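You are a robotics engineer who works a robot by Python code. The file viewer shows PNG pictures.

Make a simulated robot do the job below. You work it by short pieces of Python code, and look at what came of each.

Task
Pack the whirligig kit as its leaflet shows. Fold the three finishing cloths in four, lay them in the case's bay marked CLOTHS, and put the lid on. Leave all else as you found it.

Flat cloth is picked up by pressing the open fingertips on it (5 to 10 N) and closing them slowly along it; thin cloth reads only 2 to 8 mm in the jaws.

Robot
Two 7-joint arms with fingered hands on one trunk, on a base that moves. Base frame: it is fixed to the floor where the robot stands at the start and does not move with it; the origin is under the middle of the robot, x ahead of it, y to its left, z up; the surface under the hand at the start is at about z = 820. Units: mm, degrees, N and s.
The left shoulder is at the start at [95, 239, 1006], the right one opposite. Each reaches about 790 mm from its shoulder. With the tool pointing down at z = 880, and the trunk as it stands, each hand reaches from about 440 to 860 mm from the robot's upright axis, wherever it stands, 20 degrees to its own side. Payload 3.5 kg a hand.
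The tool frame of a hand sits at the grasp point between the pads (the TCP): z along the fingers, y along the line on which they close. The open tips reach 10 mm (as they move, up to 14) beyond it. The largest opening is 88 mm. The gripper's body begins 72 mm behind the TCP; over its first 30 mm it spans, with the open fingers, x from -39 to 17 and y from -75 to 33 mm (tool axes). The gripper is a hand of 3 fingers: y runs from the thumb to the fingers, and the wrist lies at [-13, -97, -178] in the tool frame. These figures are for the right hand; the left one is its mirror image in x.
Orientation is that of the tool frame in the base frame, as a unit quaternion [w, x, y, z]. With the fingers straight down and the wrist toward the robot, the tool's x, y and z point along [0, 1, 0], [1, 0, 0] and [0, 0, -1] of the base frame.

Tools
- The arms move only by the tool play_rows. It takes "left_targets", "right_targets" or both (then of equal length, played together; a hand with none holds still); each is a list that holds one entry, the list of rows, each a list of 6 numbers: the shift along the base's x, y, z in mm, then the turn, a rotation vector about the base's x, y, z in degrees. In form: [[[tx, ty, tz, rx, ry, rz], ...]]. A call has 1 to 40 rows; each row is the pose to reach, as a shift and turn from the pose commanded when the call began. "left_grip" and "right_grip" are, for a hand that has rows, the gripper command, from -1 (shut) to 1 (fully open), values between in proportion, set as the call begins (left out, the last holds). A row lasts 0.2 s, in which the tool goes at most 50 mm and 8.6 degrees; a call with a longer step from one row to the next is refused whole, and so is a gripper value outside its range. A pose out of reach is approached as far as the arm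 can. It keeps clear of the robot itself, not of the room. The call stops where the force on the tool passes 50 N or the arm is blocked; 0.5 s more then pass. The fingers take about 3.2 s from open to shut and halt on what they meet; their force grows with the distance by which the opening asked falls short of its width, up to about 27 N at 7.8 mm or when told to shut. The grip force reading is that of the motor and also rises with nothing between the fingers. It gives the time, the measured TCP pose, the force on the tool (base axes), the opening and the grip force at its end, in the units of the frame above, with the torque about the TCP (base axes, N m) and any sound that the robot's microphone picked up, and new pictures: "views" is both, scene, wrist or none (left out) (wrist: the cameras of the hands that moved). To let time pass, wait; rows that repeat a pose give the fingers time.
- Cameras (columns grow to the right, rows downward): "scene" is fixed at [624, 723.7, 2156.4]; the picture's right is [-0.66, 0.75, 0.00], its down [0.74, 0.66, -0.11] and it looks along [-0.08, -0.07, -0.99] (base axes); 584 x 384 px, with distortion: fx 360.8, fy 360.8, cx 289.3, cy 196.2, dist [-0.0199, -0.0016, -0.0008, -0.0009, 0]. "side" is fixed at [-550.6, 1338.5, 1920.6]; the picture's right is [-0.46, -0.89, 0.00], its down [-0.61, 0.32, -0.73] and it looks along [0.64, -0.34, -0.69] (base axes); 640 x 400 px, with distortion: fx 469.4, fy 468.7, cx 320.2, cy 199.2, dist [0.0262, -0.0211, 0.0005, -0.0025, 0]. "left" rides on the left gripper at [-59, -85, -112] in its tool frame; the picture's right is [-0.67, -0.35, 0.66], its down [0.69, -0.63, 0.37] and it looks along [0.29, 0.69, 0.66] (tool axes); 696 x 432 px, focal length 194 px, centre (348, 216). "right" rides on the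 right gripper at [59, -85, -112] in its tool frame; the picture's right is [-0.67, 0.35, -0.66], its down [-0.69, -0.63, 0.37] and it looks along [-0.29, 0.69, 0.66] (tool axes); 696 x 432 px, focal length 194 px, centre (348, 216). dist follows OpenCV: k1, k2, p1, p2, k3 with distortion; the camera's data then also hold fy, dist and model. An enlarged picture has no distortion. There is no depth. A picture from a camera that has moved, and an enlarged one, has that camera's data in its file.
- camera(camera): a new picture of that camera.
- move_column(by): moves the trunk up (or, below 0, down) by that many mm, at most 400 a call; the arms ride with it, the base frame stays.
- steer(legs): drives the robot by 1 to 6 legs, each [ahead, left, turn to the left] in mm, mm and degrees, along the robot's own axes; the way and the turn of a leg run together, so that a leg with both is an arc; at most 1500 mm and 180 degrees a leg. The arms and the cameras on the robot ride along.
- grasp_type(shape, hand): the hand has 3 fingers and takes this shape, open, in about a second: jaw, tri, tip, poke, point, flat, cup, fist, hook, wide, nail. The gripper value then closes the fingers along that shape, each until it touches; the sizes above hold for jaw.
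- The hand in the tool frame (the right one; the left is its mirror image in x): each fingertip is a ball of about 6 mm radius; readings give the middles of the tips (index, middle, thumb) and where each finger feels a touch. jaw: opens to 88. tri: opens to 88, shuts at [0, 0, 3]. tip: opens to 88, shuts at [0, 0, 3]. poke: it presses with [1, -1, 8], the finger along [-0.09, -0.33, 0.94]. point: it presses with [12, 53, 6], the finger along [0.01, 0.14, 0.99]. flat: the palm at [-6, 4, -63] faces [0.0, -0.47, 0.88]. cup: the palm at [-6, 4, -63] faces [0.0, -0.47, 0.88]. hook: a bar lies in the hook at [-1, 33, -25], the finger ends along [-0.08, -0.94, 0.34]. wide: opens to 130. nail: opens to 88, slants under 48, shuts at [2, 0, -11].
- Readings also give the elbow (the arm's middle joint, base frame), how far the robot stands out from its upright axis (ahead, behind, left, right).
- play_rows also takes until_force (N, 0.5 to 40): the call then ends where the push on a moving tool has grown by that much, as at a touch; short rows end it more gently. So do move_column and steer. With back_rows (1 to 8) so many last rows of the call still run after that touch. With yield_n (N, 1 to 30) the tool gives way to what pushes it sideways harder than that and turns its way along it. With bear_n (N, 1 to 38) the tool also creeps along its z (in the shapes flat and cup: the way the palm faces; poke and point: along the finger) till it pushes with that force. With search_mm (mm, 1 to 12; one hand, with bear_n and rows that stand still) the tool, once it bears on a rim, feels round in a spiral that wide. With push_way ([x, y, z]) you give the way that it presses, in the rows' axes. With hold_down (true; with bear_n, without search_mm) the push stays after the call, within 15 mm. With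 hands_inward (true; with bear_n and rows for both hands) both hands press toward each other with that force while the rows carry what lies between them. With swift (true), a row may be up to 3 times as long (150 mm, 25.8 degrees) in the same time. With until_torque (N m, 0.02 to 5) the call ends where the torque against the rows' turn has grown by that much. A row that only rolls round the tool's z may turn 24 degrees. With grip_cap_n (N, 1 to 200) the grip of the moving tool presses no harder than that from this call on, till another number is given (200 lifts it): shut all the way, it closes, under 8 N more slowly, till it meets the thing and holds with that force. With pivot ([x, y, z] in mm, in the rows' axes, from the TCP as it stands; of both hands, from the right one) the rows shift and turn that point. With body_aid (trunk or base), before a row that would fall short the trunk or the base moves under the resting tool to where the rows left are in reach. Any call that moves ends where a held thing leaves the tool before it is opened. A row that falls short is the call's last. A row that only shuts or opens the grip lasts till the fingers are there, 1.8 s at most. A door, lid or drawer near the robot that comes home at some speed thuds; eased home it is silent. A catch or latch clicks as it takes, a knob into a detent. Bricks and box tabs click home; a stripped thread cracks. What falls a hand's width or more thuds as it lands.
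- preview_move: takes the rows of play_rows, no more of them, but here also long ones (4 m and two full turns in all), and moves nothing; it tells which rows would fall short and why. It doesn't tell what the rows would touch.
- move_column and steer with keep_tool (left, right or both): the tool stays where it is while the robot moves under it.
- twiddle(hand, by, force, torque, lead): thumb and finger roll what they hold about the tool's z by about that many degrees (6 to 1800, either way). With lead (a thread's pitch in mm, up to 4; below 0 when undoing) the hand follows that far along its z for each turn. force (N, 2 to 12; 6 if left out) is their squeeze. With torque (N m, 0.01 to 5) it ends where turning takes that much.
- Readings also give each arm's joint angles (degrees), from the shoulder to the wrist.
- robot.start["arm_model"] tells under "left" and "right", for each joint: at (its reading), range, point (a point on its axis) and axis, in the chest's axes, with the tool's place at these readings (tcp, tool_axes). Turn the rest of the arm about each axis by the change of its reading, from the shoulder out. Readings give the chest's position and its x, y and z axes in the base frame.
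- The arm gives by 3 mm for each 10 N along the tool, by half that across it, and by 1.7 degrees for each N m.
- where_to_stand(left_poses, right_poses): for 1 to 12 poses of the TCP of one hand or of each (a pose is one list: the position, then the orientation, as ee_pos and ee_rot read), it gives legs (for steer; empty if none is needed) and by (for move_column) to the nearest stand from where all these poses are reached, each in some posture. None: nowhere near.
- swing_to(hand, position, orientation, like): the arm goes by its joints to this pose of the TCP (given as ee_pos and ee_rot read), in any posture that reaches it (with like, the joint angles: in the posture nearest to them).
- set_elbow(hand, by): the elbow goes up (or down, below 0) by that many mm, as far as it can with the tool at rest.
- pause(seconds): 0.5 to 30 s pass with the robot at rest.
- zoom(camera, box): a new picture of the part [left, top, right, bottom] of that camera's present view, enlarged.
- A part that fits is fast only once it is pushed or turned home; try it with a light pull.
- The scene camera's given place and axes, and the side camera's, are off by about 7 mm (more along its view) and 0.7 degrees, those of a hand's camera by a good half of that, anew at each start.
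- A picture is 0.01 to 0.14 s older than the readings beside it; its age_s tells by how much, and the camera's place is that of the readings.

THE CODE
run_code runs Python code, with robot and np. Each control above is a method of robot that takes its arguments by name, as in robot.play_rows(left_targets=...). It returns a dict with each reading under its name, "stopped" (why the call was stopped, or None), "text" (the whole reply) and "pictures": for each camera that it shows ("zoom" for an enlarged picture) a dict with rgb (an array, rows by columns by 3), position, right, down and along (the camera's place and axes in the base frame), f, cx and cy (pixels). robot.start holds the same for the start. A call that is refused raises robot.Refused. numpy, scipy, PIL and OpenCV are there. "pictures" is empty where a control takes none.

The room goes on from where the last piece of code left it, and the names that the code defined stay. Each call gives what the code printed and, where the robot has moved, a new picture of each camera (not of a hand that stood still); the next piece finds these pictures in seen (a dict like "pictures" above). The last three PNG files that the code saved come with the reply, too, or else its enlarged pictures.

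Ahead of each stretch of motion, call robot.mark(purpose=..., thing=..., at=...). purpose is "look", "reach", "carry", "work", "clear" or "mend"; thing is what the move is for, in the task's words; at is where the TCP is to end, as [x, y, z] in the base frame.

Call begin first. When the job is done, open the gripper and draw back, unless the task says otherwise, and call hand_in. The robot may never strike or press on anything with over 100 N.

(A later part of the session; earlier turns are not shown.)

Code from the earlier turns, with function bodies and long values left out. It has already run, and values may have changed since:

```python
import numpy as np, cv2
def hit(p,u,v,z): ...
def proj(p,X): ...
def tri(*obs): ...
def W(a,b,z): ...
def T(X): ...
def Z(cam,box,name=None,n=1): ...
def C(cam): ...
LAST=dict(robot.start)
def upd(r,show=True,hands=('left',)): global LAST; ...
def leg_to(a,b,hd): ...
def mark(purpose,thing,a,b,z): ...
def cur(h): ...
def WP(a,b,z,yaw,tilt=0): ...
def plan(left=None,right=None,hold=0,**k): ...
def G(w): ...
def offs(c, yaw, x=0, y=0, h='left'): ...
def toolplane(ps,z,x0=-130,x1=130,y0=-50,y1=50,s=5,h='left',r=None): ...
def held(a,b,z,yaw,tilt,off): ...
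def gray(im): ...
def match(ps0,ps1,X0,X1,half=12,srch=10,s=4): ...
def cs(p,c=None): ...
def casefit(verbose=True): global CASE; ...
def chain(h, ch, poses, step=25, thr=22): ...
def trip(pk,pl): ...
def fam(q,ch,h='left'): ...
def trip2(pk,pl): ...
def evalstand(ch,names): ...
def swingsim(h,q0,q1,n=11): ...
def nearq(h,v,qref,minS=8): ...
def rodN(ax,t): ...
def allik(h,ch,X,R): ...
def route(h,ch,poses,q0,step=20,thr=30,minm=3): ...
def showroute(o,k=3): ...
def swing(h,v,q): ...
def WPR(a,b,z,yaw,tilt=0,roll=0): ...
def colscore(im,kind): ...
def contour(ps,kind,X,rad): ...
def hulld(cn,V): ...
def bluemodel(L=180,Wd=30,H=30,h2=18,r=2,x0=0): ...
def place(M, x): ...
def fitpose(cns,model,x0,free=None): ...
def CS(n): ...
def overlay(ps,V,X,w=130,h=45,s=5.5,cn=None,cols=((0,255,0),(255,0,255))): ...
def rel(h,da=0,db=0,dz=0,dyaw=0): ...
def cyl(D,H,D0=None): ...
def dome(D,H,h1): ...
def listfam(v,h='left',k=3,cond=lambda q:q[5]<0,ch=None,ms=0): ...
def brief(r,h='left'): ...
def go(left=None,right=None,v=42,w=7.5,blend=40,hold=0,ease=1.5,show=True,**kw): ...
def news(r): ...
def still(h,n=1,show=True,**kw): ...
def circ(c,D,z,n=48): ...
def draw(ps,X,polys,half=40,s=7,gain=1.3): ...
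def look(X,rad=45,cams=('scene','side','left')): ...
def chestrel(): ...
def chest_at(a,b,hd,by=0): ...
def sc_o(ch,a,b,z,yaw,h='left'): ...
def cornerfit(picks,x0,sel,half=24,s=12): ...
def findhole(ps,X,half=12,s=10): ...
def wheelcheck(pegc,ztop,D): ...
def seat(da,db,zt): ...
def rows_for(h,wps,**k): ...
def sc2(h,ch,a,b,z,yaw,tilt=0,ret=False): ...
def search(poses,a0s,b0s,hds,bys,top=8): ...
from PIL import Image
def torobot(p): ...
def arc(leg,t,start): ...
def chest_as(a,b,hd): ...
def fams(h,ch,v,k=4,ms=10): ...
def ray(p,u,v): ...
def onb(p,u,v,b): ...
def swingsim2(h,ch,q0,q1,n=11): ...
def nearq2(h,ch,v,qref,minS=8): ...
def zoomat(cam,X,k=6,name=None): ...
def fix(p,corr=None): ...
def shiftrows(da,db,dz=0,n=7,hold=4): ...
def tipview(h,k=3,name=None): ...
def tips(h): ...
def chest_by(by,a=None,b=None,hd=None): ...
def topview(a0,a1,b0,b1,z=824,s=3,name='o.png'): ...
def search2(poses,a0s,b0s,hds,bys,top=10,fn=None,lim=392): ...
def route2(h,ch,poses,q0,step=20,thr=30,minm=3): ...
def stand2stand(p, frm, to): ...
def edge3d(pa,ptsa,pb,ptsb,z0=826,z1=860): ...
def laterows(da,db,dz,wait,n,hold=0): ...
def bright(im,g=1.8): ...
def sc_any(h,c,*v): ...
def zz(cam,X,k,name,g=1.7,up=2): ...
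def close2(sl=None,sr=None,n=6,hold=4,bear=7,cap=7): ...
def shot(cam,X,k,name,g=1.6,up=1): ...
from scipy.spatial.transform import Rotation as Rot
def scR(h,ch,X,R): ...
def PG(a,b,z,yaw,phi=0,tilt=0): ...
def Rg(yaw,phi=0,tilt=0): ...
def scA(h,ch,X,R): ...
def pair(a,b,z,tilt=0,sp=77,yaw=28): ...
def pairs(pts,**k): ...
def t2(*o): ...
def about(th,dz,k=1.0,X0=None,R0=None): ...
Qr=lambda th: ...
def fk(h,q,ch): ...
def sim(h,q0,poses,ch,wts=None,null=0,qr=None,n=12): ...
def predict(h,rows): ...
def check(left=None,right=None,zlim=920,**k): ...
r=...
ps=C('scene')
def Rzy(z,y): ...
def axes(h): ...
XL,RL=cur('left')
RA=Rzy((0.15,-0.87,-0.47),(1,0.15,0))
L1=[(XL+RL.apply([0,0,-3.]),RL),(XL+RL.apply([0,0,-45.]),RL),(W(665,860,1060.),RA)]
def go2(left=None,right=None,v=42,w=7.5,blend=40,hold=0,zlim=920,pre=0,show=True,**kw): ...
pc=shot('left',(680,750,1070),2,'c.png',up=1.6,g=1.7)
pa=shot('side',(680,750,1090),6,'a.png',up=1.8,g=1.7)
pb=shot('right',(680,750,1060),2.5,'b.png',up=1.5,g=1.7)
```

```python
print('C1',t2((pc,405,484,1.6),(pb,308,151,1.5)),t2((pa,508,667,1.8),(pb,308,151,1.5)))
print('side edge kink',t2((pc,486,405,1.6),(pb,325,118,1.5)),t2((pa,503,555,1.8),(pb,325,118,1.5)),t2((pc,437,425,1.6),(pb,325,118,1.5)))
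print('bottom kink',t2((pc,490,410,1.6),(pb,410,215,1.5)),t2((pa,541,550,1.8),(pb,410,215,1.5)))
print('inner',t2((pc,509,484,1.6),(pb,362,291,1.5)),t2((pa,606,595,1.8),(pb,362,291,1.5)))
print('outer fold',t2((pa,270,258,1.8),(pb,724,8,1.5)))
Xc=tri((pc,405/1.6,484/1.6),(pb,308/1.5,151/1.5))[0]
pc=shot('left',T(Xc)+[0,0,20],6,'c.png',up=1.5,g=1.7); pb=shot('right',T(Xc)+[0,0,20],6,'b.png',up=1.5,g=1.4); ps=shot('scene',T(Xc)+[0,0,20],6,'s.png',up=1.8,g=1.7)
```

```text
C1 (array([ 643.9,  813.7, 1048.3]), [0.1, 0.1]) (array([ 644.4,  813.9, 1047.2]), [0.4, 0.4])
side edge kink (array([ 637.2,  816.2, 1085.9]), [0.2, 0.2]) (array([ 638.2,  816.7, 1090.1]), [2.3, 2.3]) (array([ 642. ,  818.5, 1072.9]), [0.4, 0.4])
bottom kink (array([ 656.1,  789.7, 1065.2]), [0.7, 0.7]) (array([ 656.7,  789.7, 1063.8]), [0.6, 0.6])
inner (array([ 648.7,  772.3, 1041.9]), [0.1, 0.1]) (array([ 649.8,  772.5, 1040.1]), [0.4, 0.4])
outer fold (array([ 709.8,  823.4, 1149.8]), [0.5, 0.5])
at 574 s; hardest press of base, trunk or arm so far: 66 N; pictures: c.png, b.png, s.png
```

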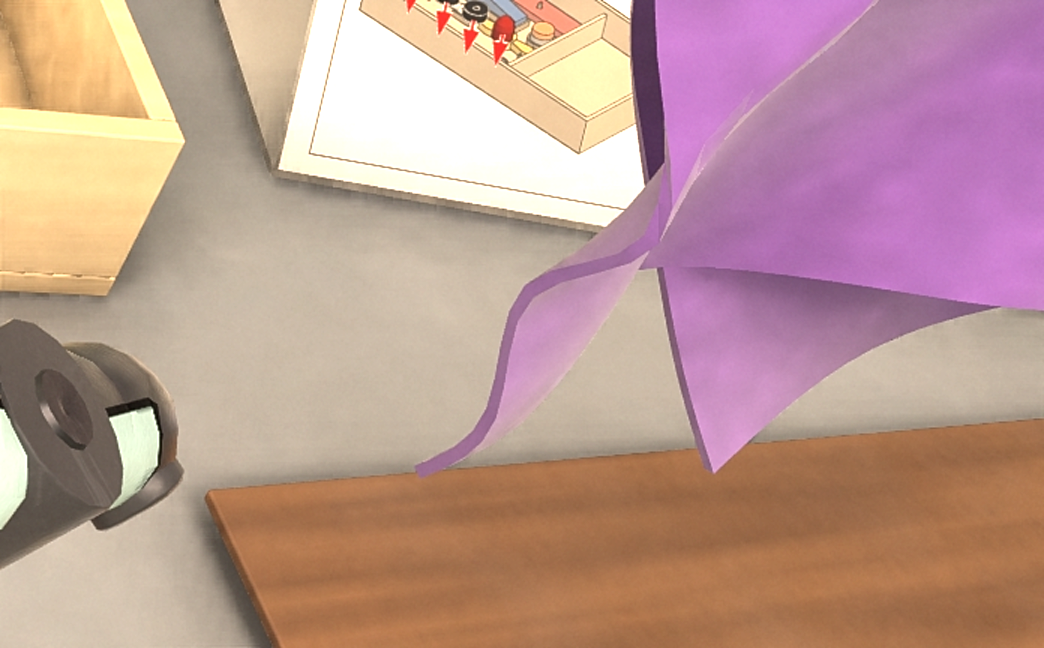

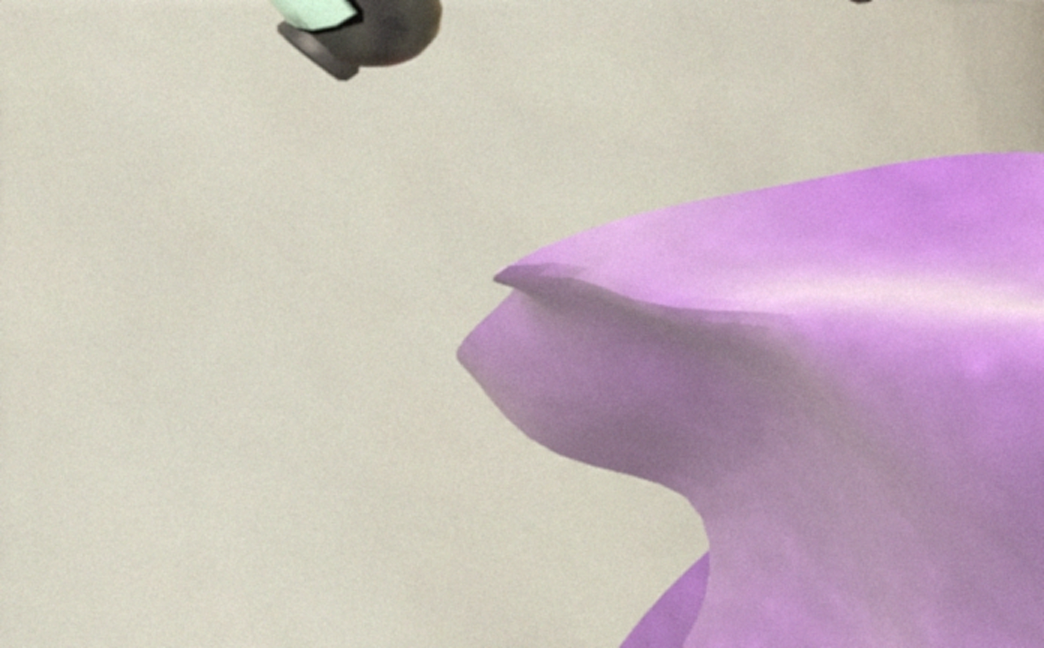

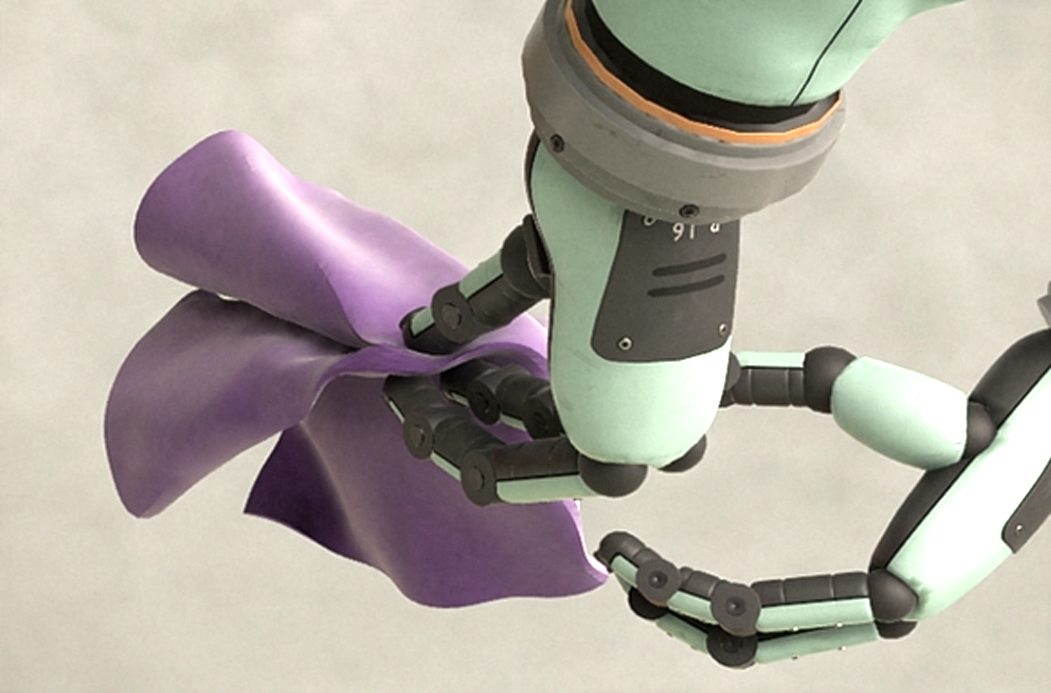

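```python
RA=Rzy((0.38,-0.82,-0.42),(0.89,0.45,0))
Xg=W(649,802,1072.)
L1=[(Xg+RA.apply([0,0,-45.]),RA),(Xg,RA)]
mark('reach','purple finishing cloth',649,802,1072)
go2(L1,None,v=22,blend=12,hold=1)
print(tips('left'))
pc=shot('left',(649,802,1072),4,'c.png',up=1.5,g=1.7); pb=shot('right',(649,802,1072),5,'b.png',up=1.5,g=1.4)
```

```text
left elbow zmin 1032.0 bmin 1173.0 end [ 446. 1173. 1032.] q [ 63.  42. -45. 128.  46. -88. 158.] min margin 11.0 j 4 |q6|min 55.0
  6 rows: every row is in reach
t 576.1 stopped: None base [136.6 787.1   1.8] chest z 1138.7
  left [ 648.8  800.6 1072. ] yaw/tilt/roll (np.float64(25.3), -0.5, -65.1) F [ 1.2 -1.1 -1.8] w 32.8 gf 0.0 q [ 59  37 -40 128  45 -91 153] elbow [ 439. 1159. 1004.]
[[ 671.   806.4 1074.4]
 [ 668.9  811.9 1062.9]
 [ 628.5  787.9 1071.2]]
at 576 s; hardest press of base, trunk or arm so far: 66 N; pictures: scene, left, side, c.png, b.png
```

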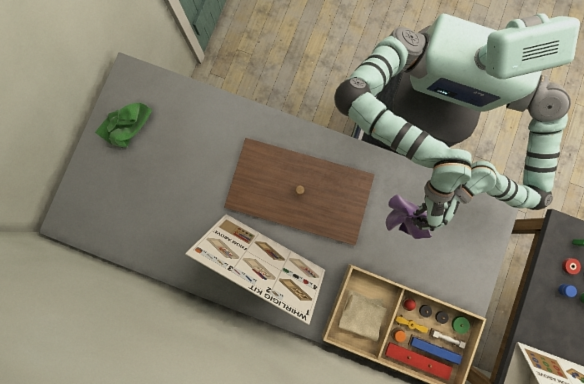

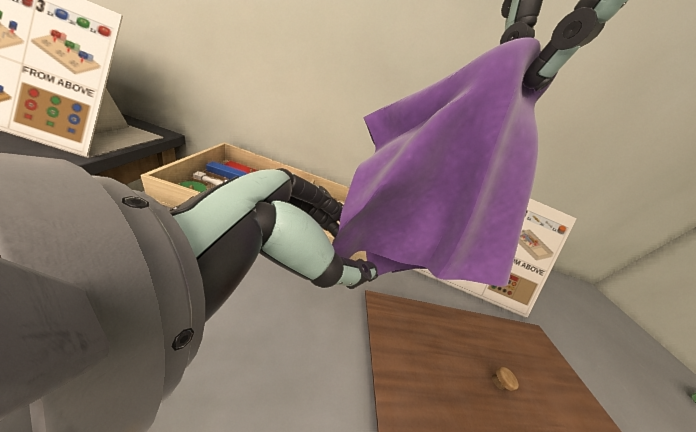

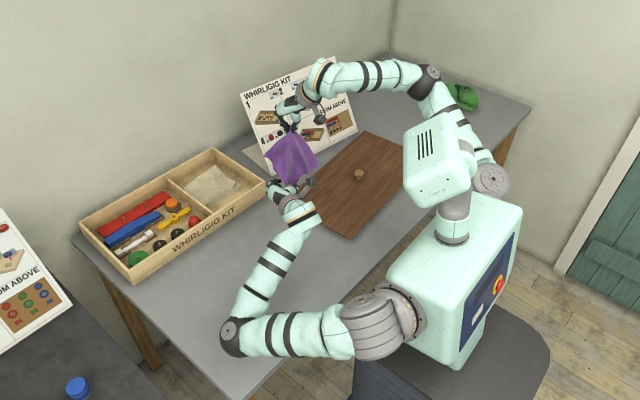

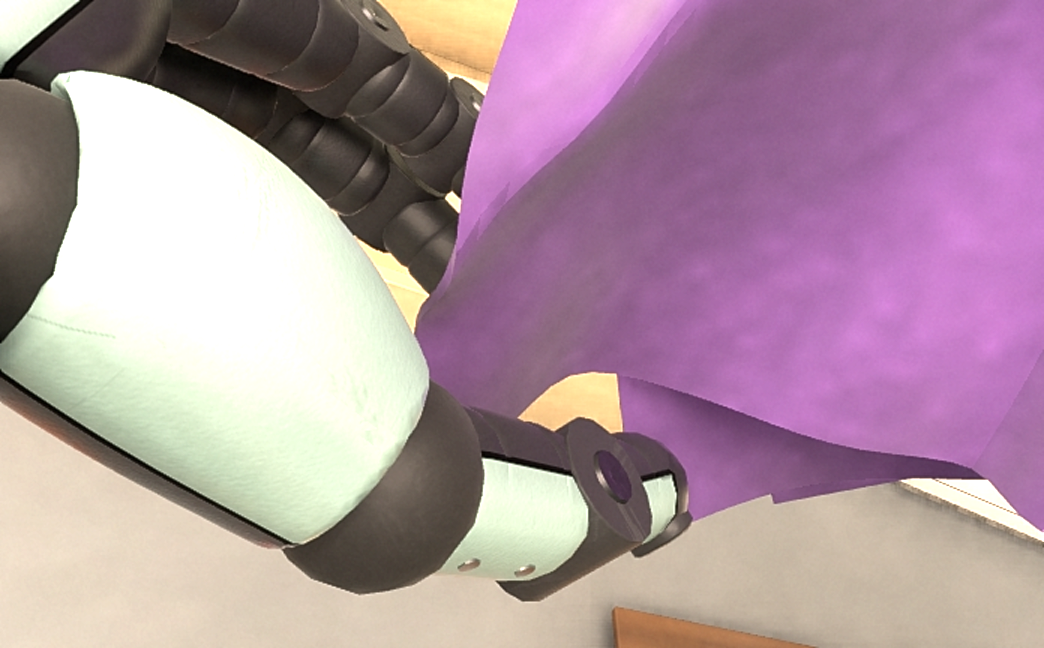

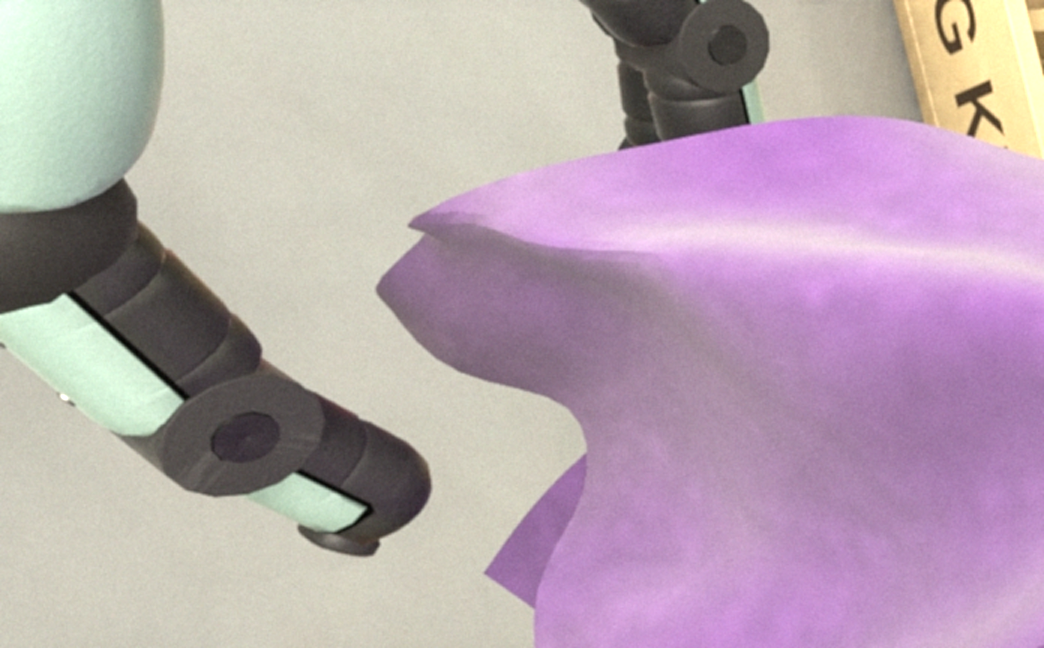

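```python
mark('work','purple finishing cloth',649,803,1075)
r=robot.play_rows(left_targets=shiftrows(0,2,3,n=3,hold=6),left_grip=-1,grip_cap_n=7); upd(r,True,['left']); print(LAST['left_fingertips'])
pc=shot('left',(649,802,1072),4,'c.png',up=1.3,g=1.7); pb=shot('right',(649,802,1072),5,'b.png',up=1.3,g=1.4)
XR,RR=cur('right')
RB=Rzy((0.25,0.85,-0.47),(1,-0.25,0))
L1=[(W(655,860,1130.),Rg(5,-40,10)),WP(670,900,1275,-20,35)]
R1=[(XR+RR.apply([0,0,-35.])+W(0,-25,0.),RR),(W(650,690,1080.),RB)]
print(T(L1[0][1].apply([0,0,100.])))
check(L1,R1,v=30)
```

```text
t 578.4 stopped: None base [136.6 787.1   1.8] chest z 1138.6
  left [ 648.9  803.1 1075.2] yaw/tilt/roll (np.float64(25.3), -0.5, -65.1) F [ 2.3 -0.1 -2.6] w 0.0 gf 7.4 q [ 59  38 -39 128  46 -91 153] elbow [ 439. 1161. 1006.]
[[-4.3, 4.5, 4.0], [10.7, 3.9, 5.2], [0.2, -6.5, 4.2]]
[ 18.9 -62.9 -75.4]
  left elbow zmin 1009.0 bmin 1162.0 end [ 445. 1204. 1206.] q [ 93.  59. -34. 114.  84. -93.  78.] min margin 16.0 j 4 |q6|min 85.0
  right elbow zmin 1160.0 bmin 300.0 end [ 383.  300. 1160.] q [ 70.  81. -56. 133.  47. -48. 150.] min margin 11.0 j 4 |q6|min 48.0
  14 rows: every row is in reach
at 579 s; hardest press of base, trunk or arm so far: 66 N; pictures: scene, left, side, c.png, b.png
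```

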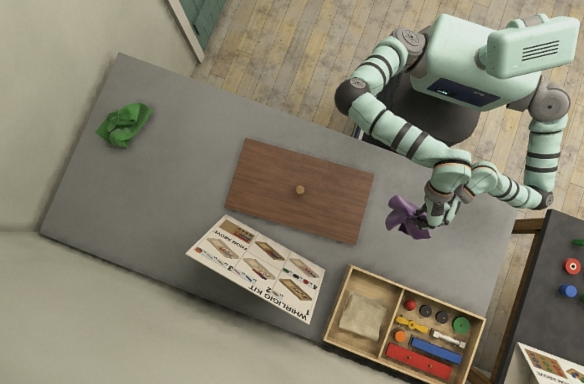

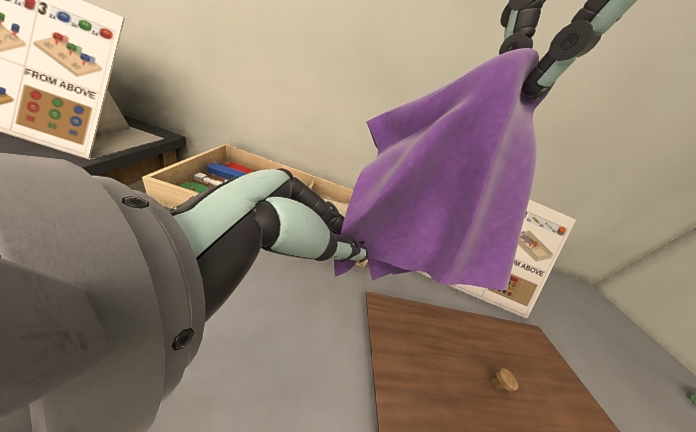

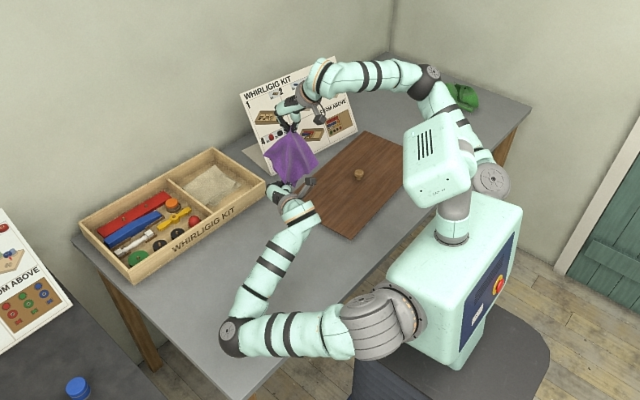

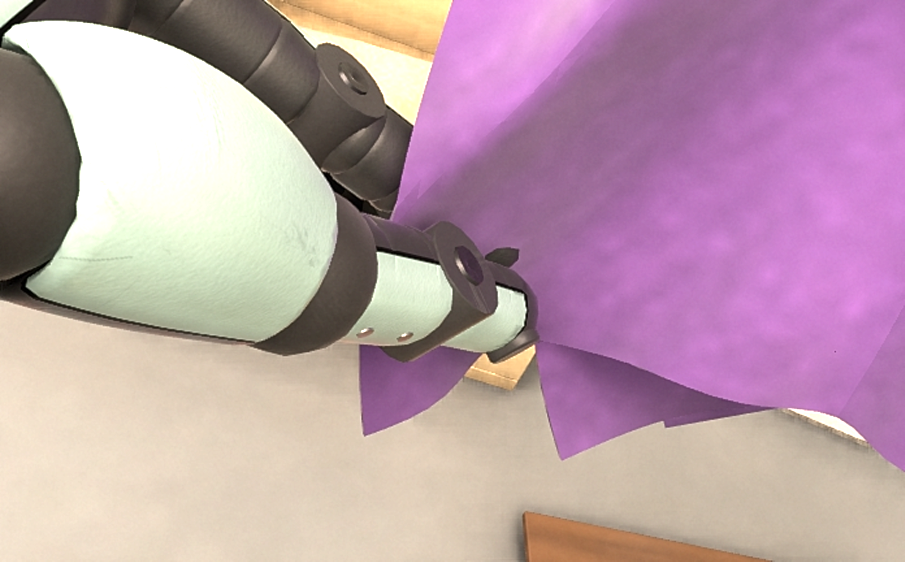

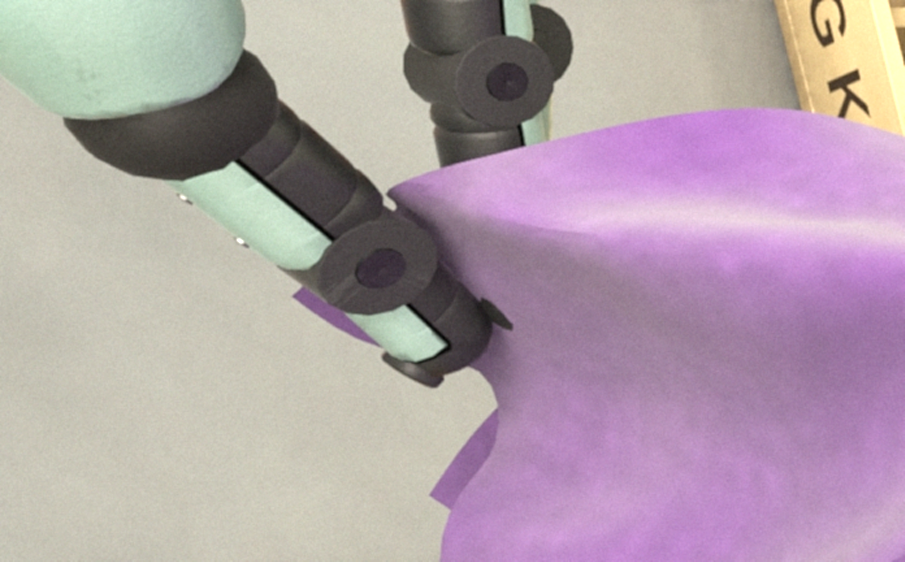

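```python
mark('mend','purple finishing cloth',720,900,1280)
L1=[(W(675,865,1195.),Rg(0,-35,15))]; R1=[(W(690,745,1150.),Rg(20,-5,5))]
if go2(L1,R1,v=30,show=False):
    L1=[WP(720,900,1280,-20,35)]
    R1=[(W(690,715,1165.),Rg(15,10,5)),(W(705,710,1075.),RB)]
    go2(L1,R1,v=28,pre=2,hold=2,right_grip=G(38))
    print(LAST['left_fingertips'])
    pc=shot('left',(720,900,1080),1.6,'c.png',up=1.5,g=1.7); pa=shot('side',(720,880,1080),3.2,'a.png',up=1.8,g=1.5); pb=shot('right',(720,880,1060),1.3,'b.png',up=1.5,g=1.6)
```

```text
left elbow zmin 1011.0 bmin 1162.0 end [ 453. 1202. 1153.] q [ 83.  55. -33. 112.  87. -86. 102.] min margin 16.0 j 4 |q6|min 85.0
  right elbow zmin 1274.0 bmin 443.0 end [ 476.  443. 1274.] q [114.  55. -73. 100. 103. -90.  82.] min margin 44.0 j 4 |q6|min 90.0
  7 rows: every row is in reach
  left elbow zmin 1154.0 bmin 1182.0 end [ 461. 1182. 1199.] q [ 93.  54. -34. 103.  79. -88.  69.] min margin 32.0 j 4 |q6|min 87.0
  right elbow zmin 1133.0 bmin 329.0 end [ 422.  329. 1133.] q [ 71.  71. -55. 120.  50. -47. 141.] min margin 24.0 j 4 |q6|min 47.0
  12 rows: every row is in reach
t 586.5 stopped: None base [136.6 787.1   1.8] chest z 1138.6
  left [ 720.   900.6 1279. ] yaw/tilt/roll (np.float64(-20.2), 34.6, -0.0) F [ 0.3 -1.7 -1.1] w 0.0 gf 7.5 q [ 93  54 -34 103  80 -88  68] elbow [ 458. 1185. 1199.]
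  right [ 704.9  710.5 1075.4] yaw/tilt/roll (np.float64(-16.0), 0.5, 61.7) F [-2.7  3.5 -0.5] w 36.4 gf 0.0 q [ 70  70 -54 120  51 -48 140] elbow [ 422.  331. 1133.]
[[-5.5, 3.4, 4.4], [9.9, 4.0, 6.3], [0.8, -7.0, 4.1]]
at 589 s; hardest press of base, trunk or arm so far: 66 N; pictures: scene, right, left, side, c.png, a.png, b.png
```

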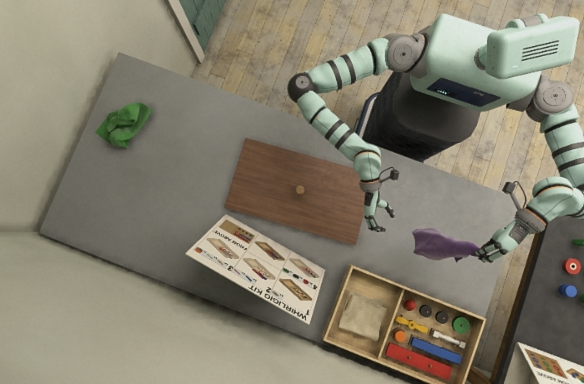

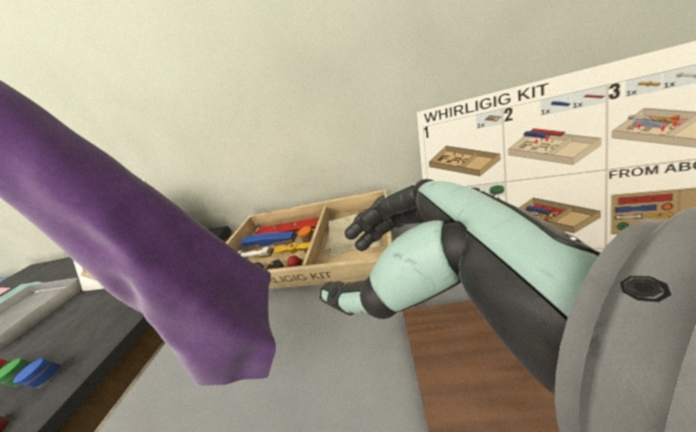

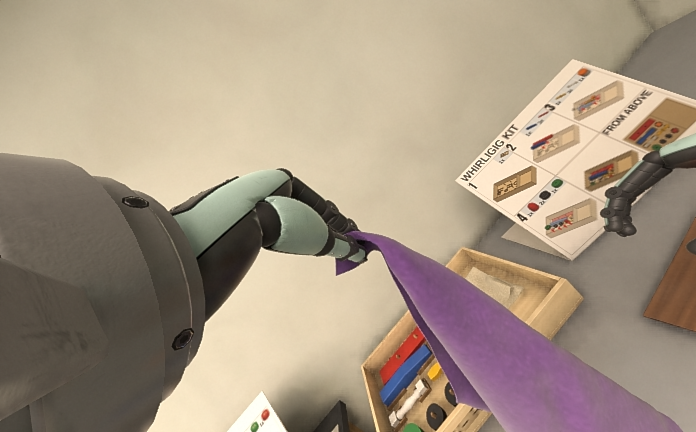

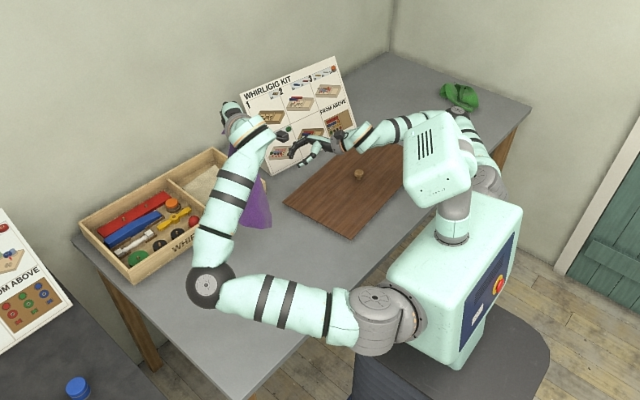

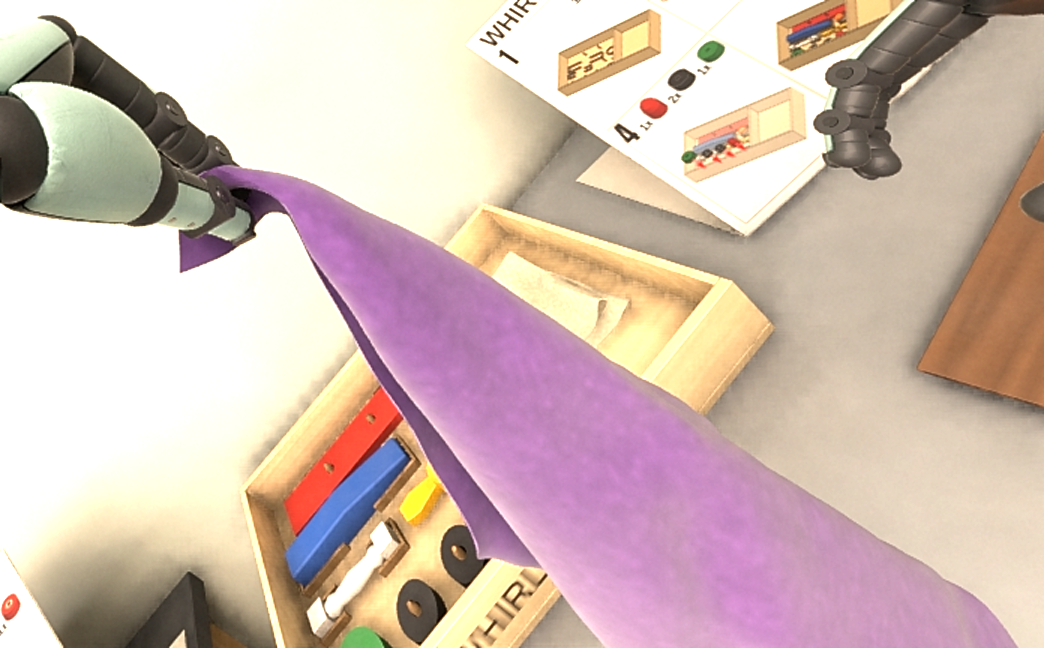

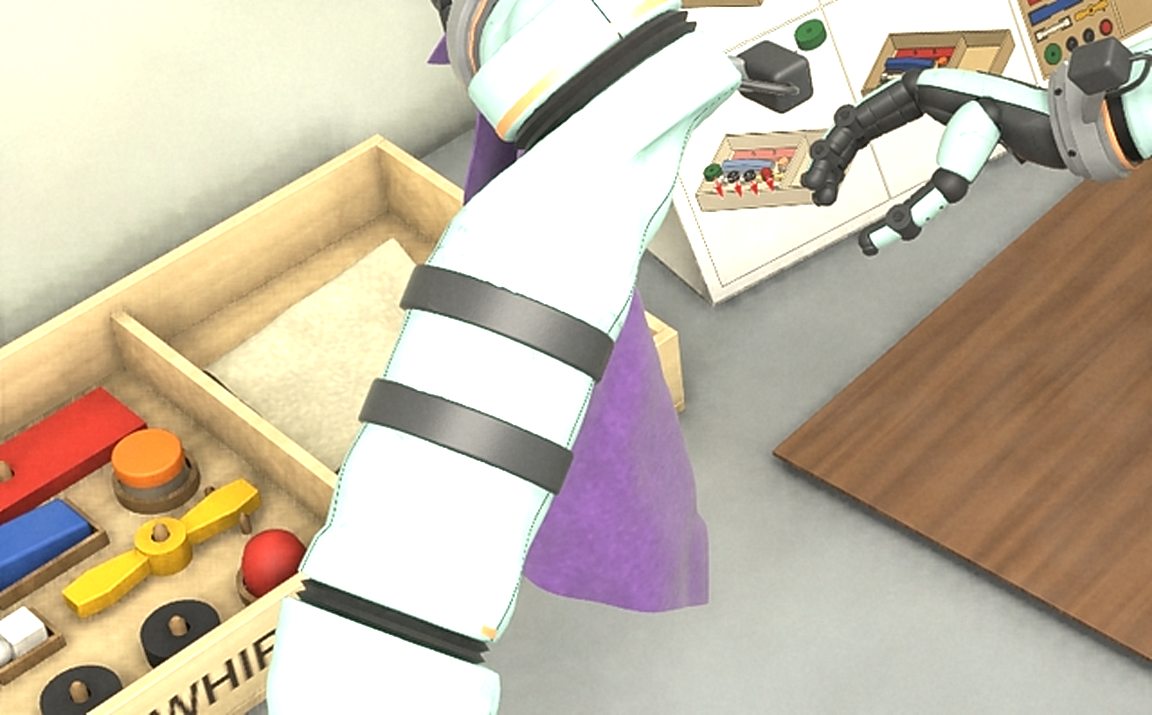

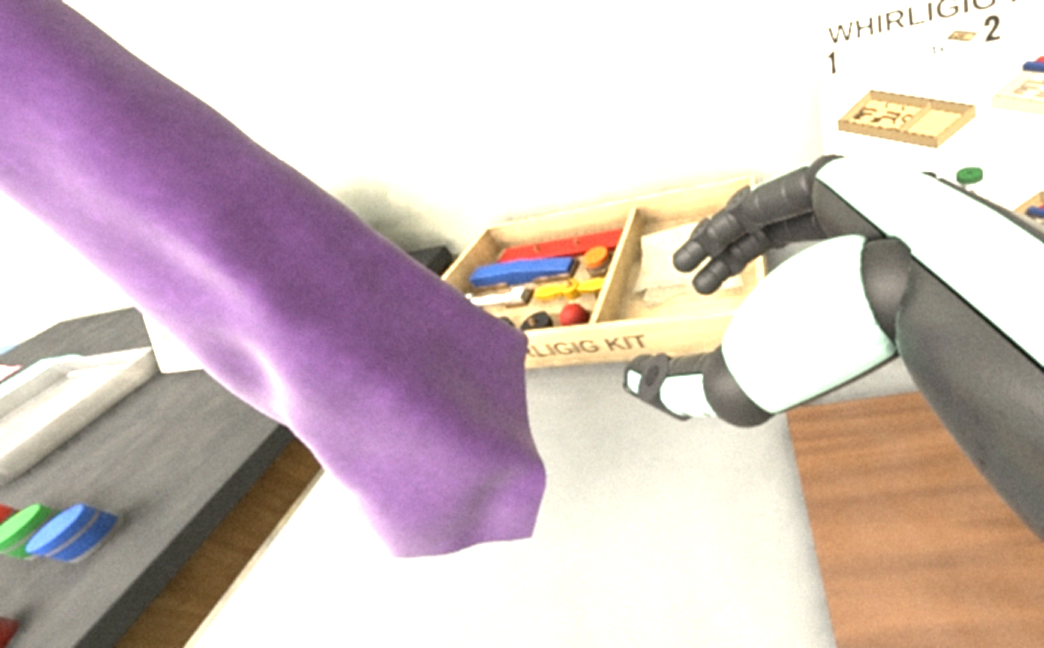

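```python
ps=shot('scene',(720,890,1080),5,'s.png',up=2,g=1.8); pl=fix(C('left')); Image.fromarray(bright(cv2.resize(Z('left',[330,200,696,432])['rgb'],None,fx=1.5,fy=1.5),1.6)).save('c.png')
for z in (900,1000,1100,1200): print(z,(np.array(proj(ps,W(720,900,float(z))))*2).round(),(np.array(proj(ps,W(770,900,float(z))))*2).round(),(np.array(proj(ps,W(720,950,float(z))))*2).round())
```

```text
900 [393. 377.] [348. 510.] [527. 427.]
1000 [507. 388.] [458. 533.] [652. 443.]
1100 [641. 400.] [588. 559.] [801. 461.]
1200 [803. 416.] [746. 591.] [980. 483.]
at 590 s; hardest press of base, trunk or arm so far: 66 N; pictures: s.png, c.png
```

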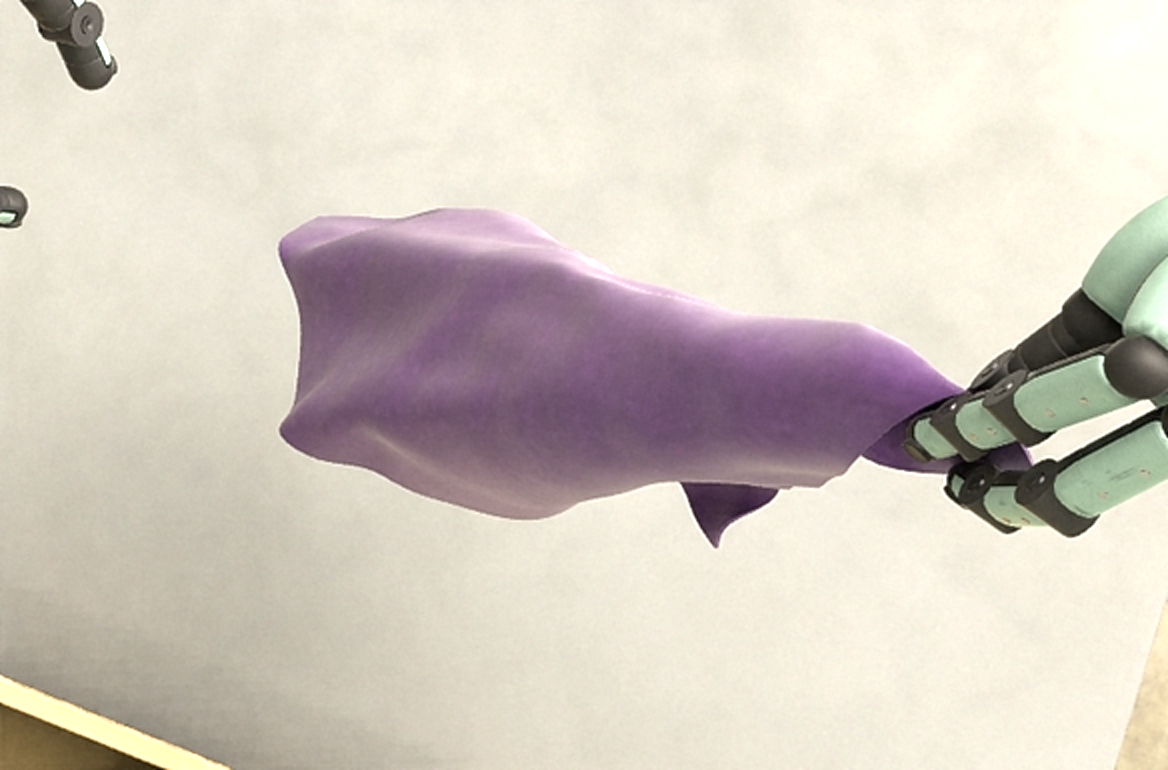

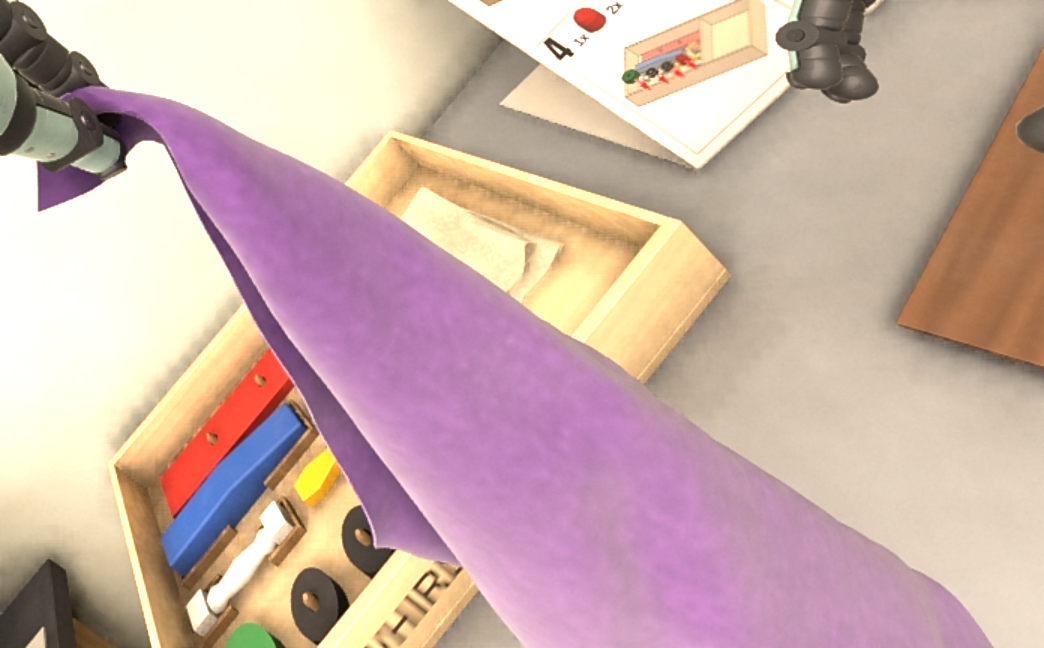

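```python
RLh=Rg(-95,52); print(T(RLh.apply([0,0,100.])),T(RLh.apply([100.,0,0])))
mark('work','purple finishing cloth',725,900,1280)
go2([(W(725,900,1280.),RLh)],None,v=28,w=6.5,hold=3)
print(LAST['left_fingertips'])
pc=shot('left',(720,900,1080),1.6,'c.png',up=1.5,g=1.7); ps=shot('scene',(720,890,1080),5,'s.png',up=1.8,g=1.8); pb=shot('right',(720,880,1060),1.3,'b.png',up=1.5,g=1.6)
```

```text
[ 78.5  -6.9 -61.6] [61.3 -5.4 78.8]
  left elbow zmin 1192.0 bmin 1166.0 end [ 470. 1166. 1200.] q [ 94.  50. -29.  87. 112. -88. -31.] min margin 41.0 j 4 |q6|min 78.0
  14 rows: every row is in reach
t 593.8 stopped: None base [136.6 787.1   1.8] chest z 1138.6
  left [ 724.9  900.3 1280. ] yaw/tilt/roll (np.float64(-95.1), 0.4, 51.9) F [ 0.3  0.2 -0.1] w 0.0 gf 6.6 q [ 95  51 -29  88 112 -88 -31] elbow [ 468. 1170. 1201.]
[[-5.5, 3.4, 4.4], [9.8, 1.7, 4.9], [0.8, -5.2, 4.0]]
at 596 s; hardest press of base, trunk or arm so far: 66 N; pictures: scene, left, side, c.png, s.png, b.png
```

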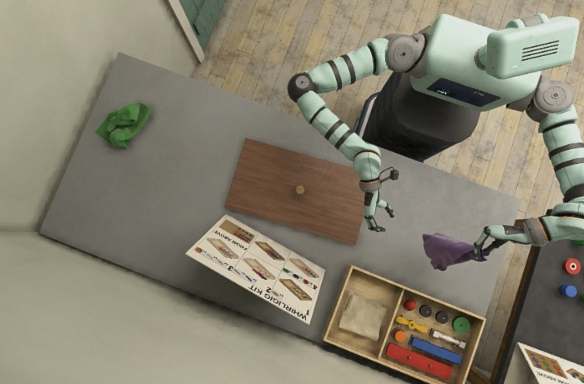

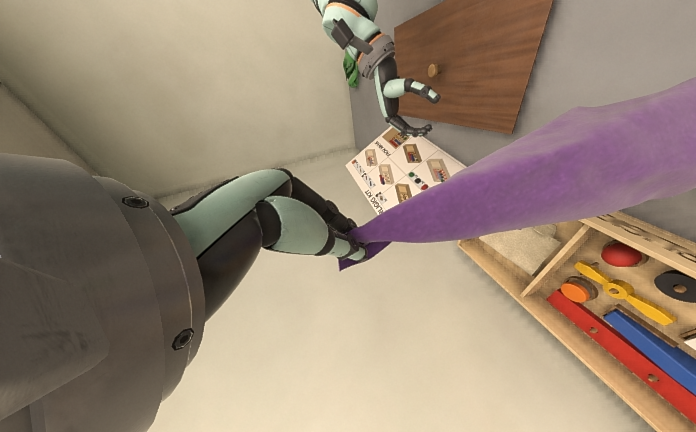

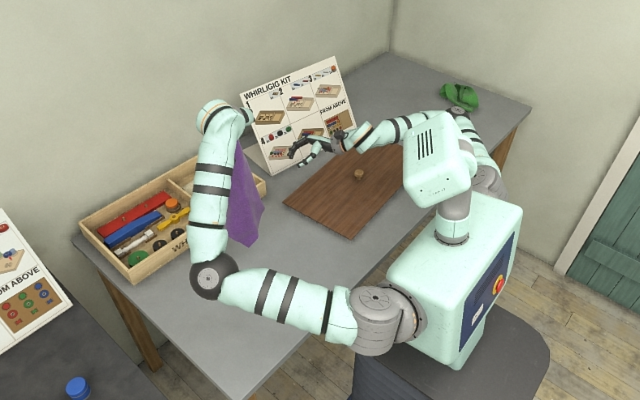

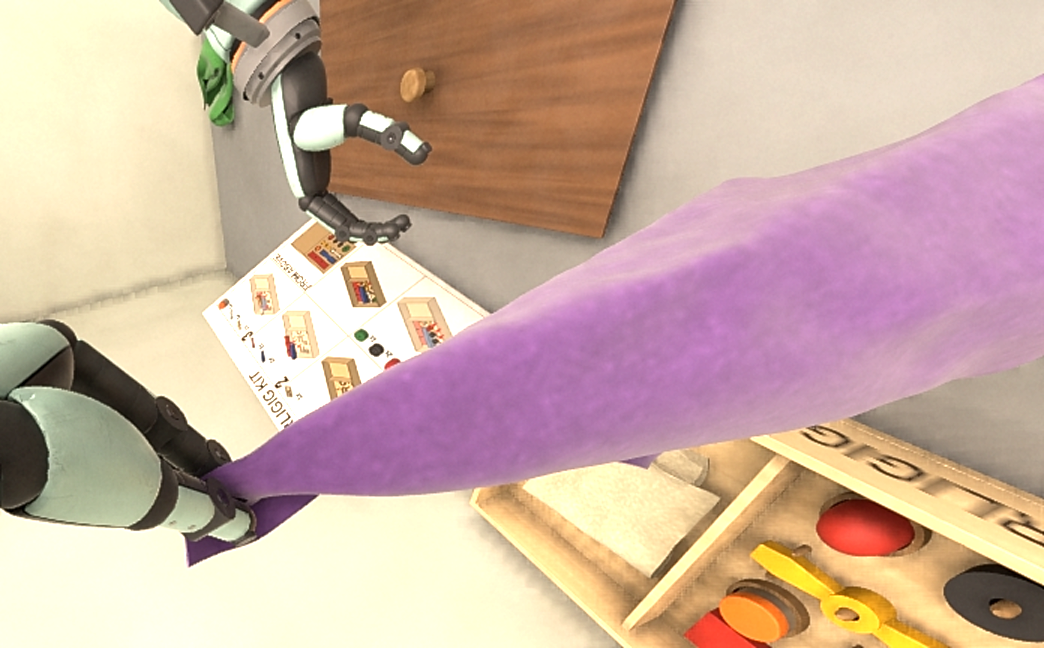

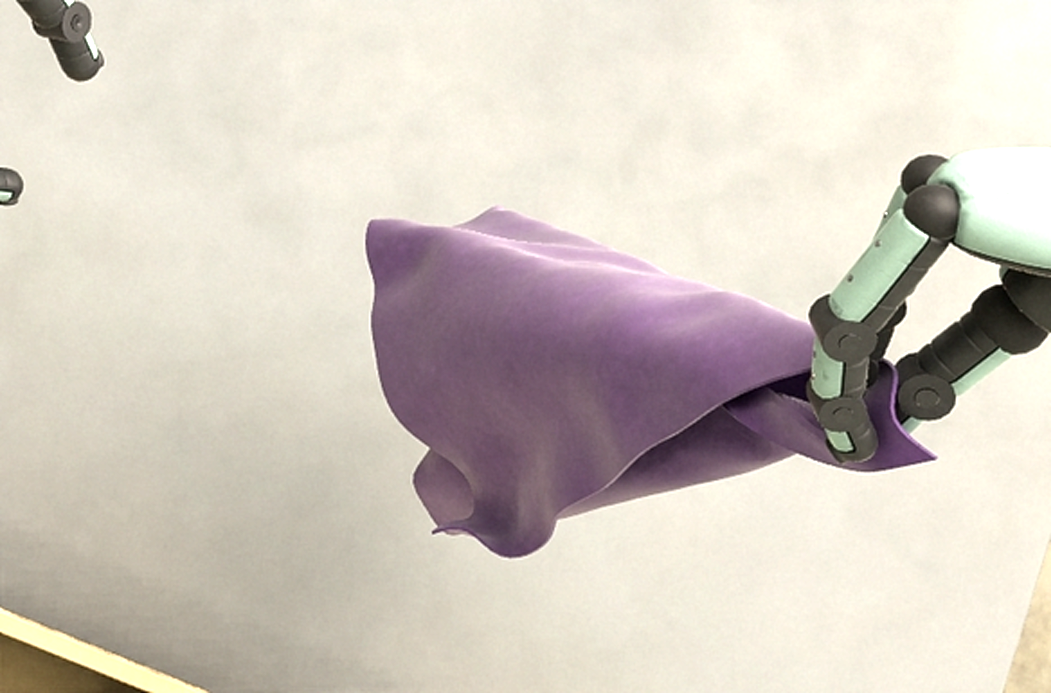

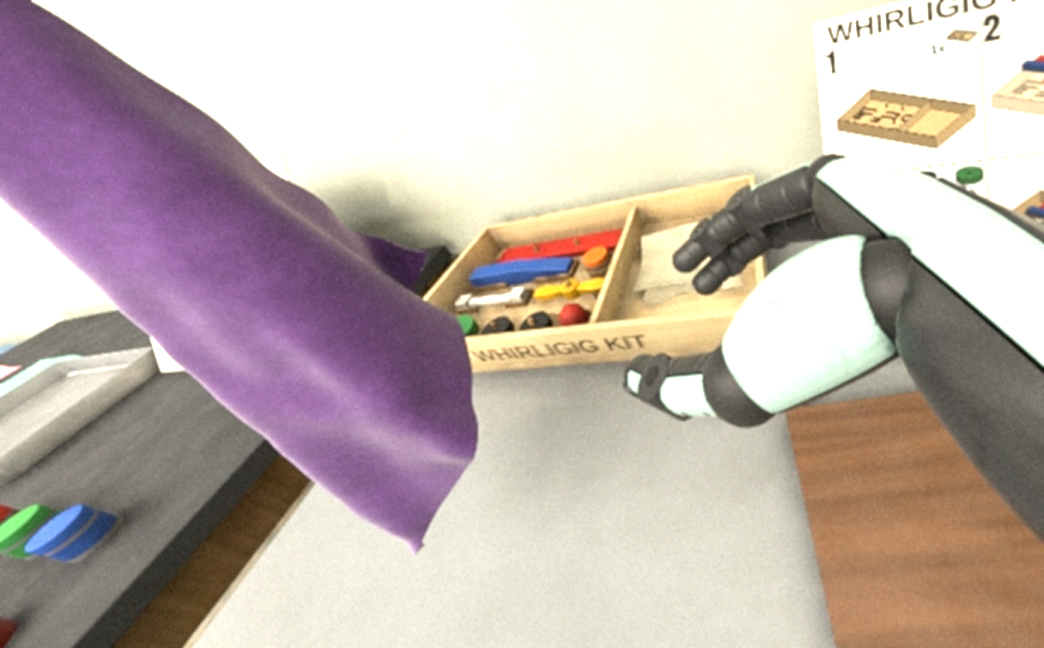

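```python
print('C4',t2((ps,433,532,1.8),(pb,427,254,1.5)),t2((pc,648,467,1.5),(pb,427,254,1.5)))
Xc=tri((ps,433/1.8,532/1.8),(pb,427/1.5,254/1.5))[0]
pb=shot('right',T(Xc)+[0,0,15],6,'b.png',up=1.5,g=1.9); ps=shot('scene',T(Xc)+[0,0,20],6,'s.png',up=2,g=1.7); pa=shot('side',T(Xc),6,'a.png',up=1.5,g=1.5)
for z in (1000,1020,1040,1060,1080): print(z,[T(hit(ps,*(np.array(u)/2),z)).round().tolist() for u in ((584,392),)])
```

```text
C4 (array([ 786. ,  888.6, 1068.7]), [3.8, 3.8]) (array([ 798.6,  908.1, 1062.7]), [2.0, 2.0])
1000 [[783.0, 927.0, 1000.0]]
1020 [[784.0, 919.0, 1020.0]]
1040 [[786.0, 911.0, 1040.0]]
1060 [[787.0, 903.0, 1060.0]]
1080 [[788.0, 894.0, 1080.0]]
at 600 s; hardest press of base, trunk or arm so far: 66 N; pictures: b.png, s.png, a.png
```

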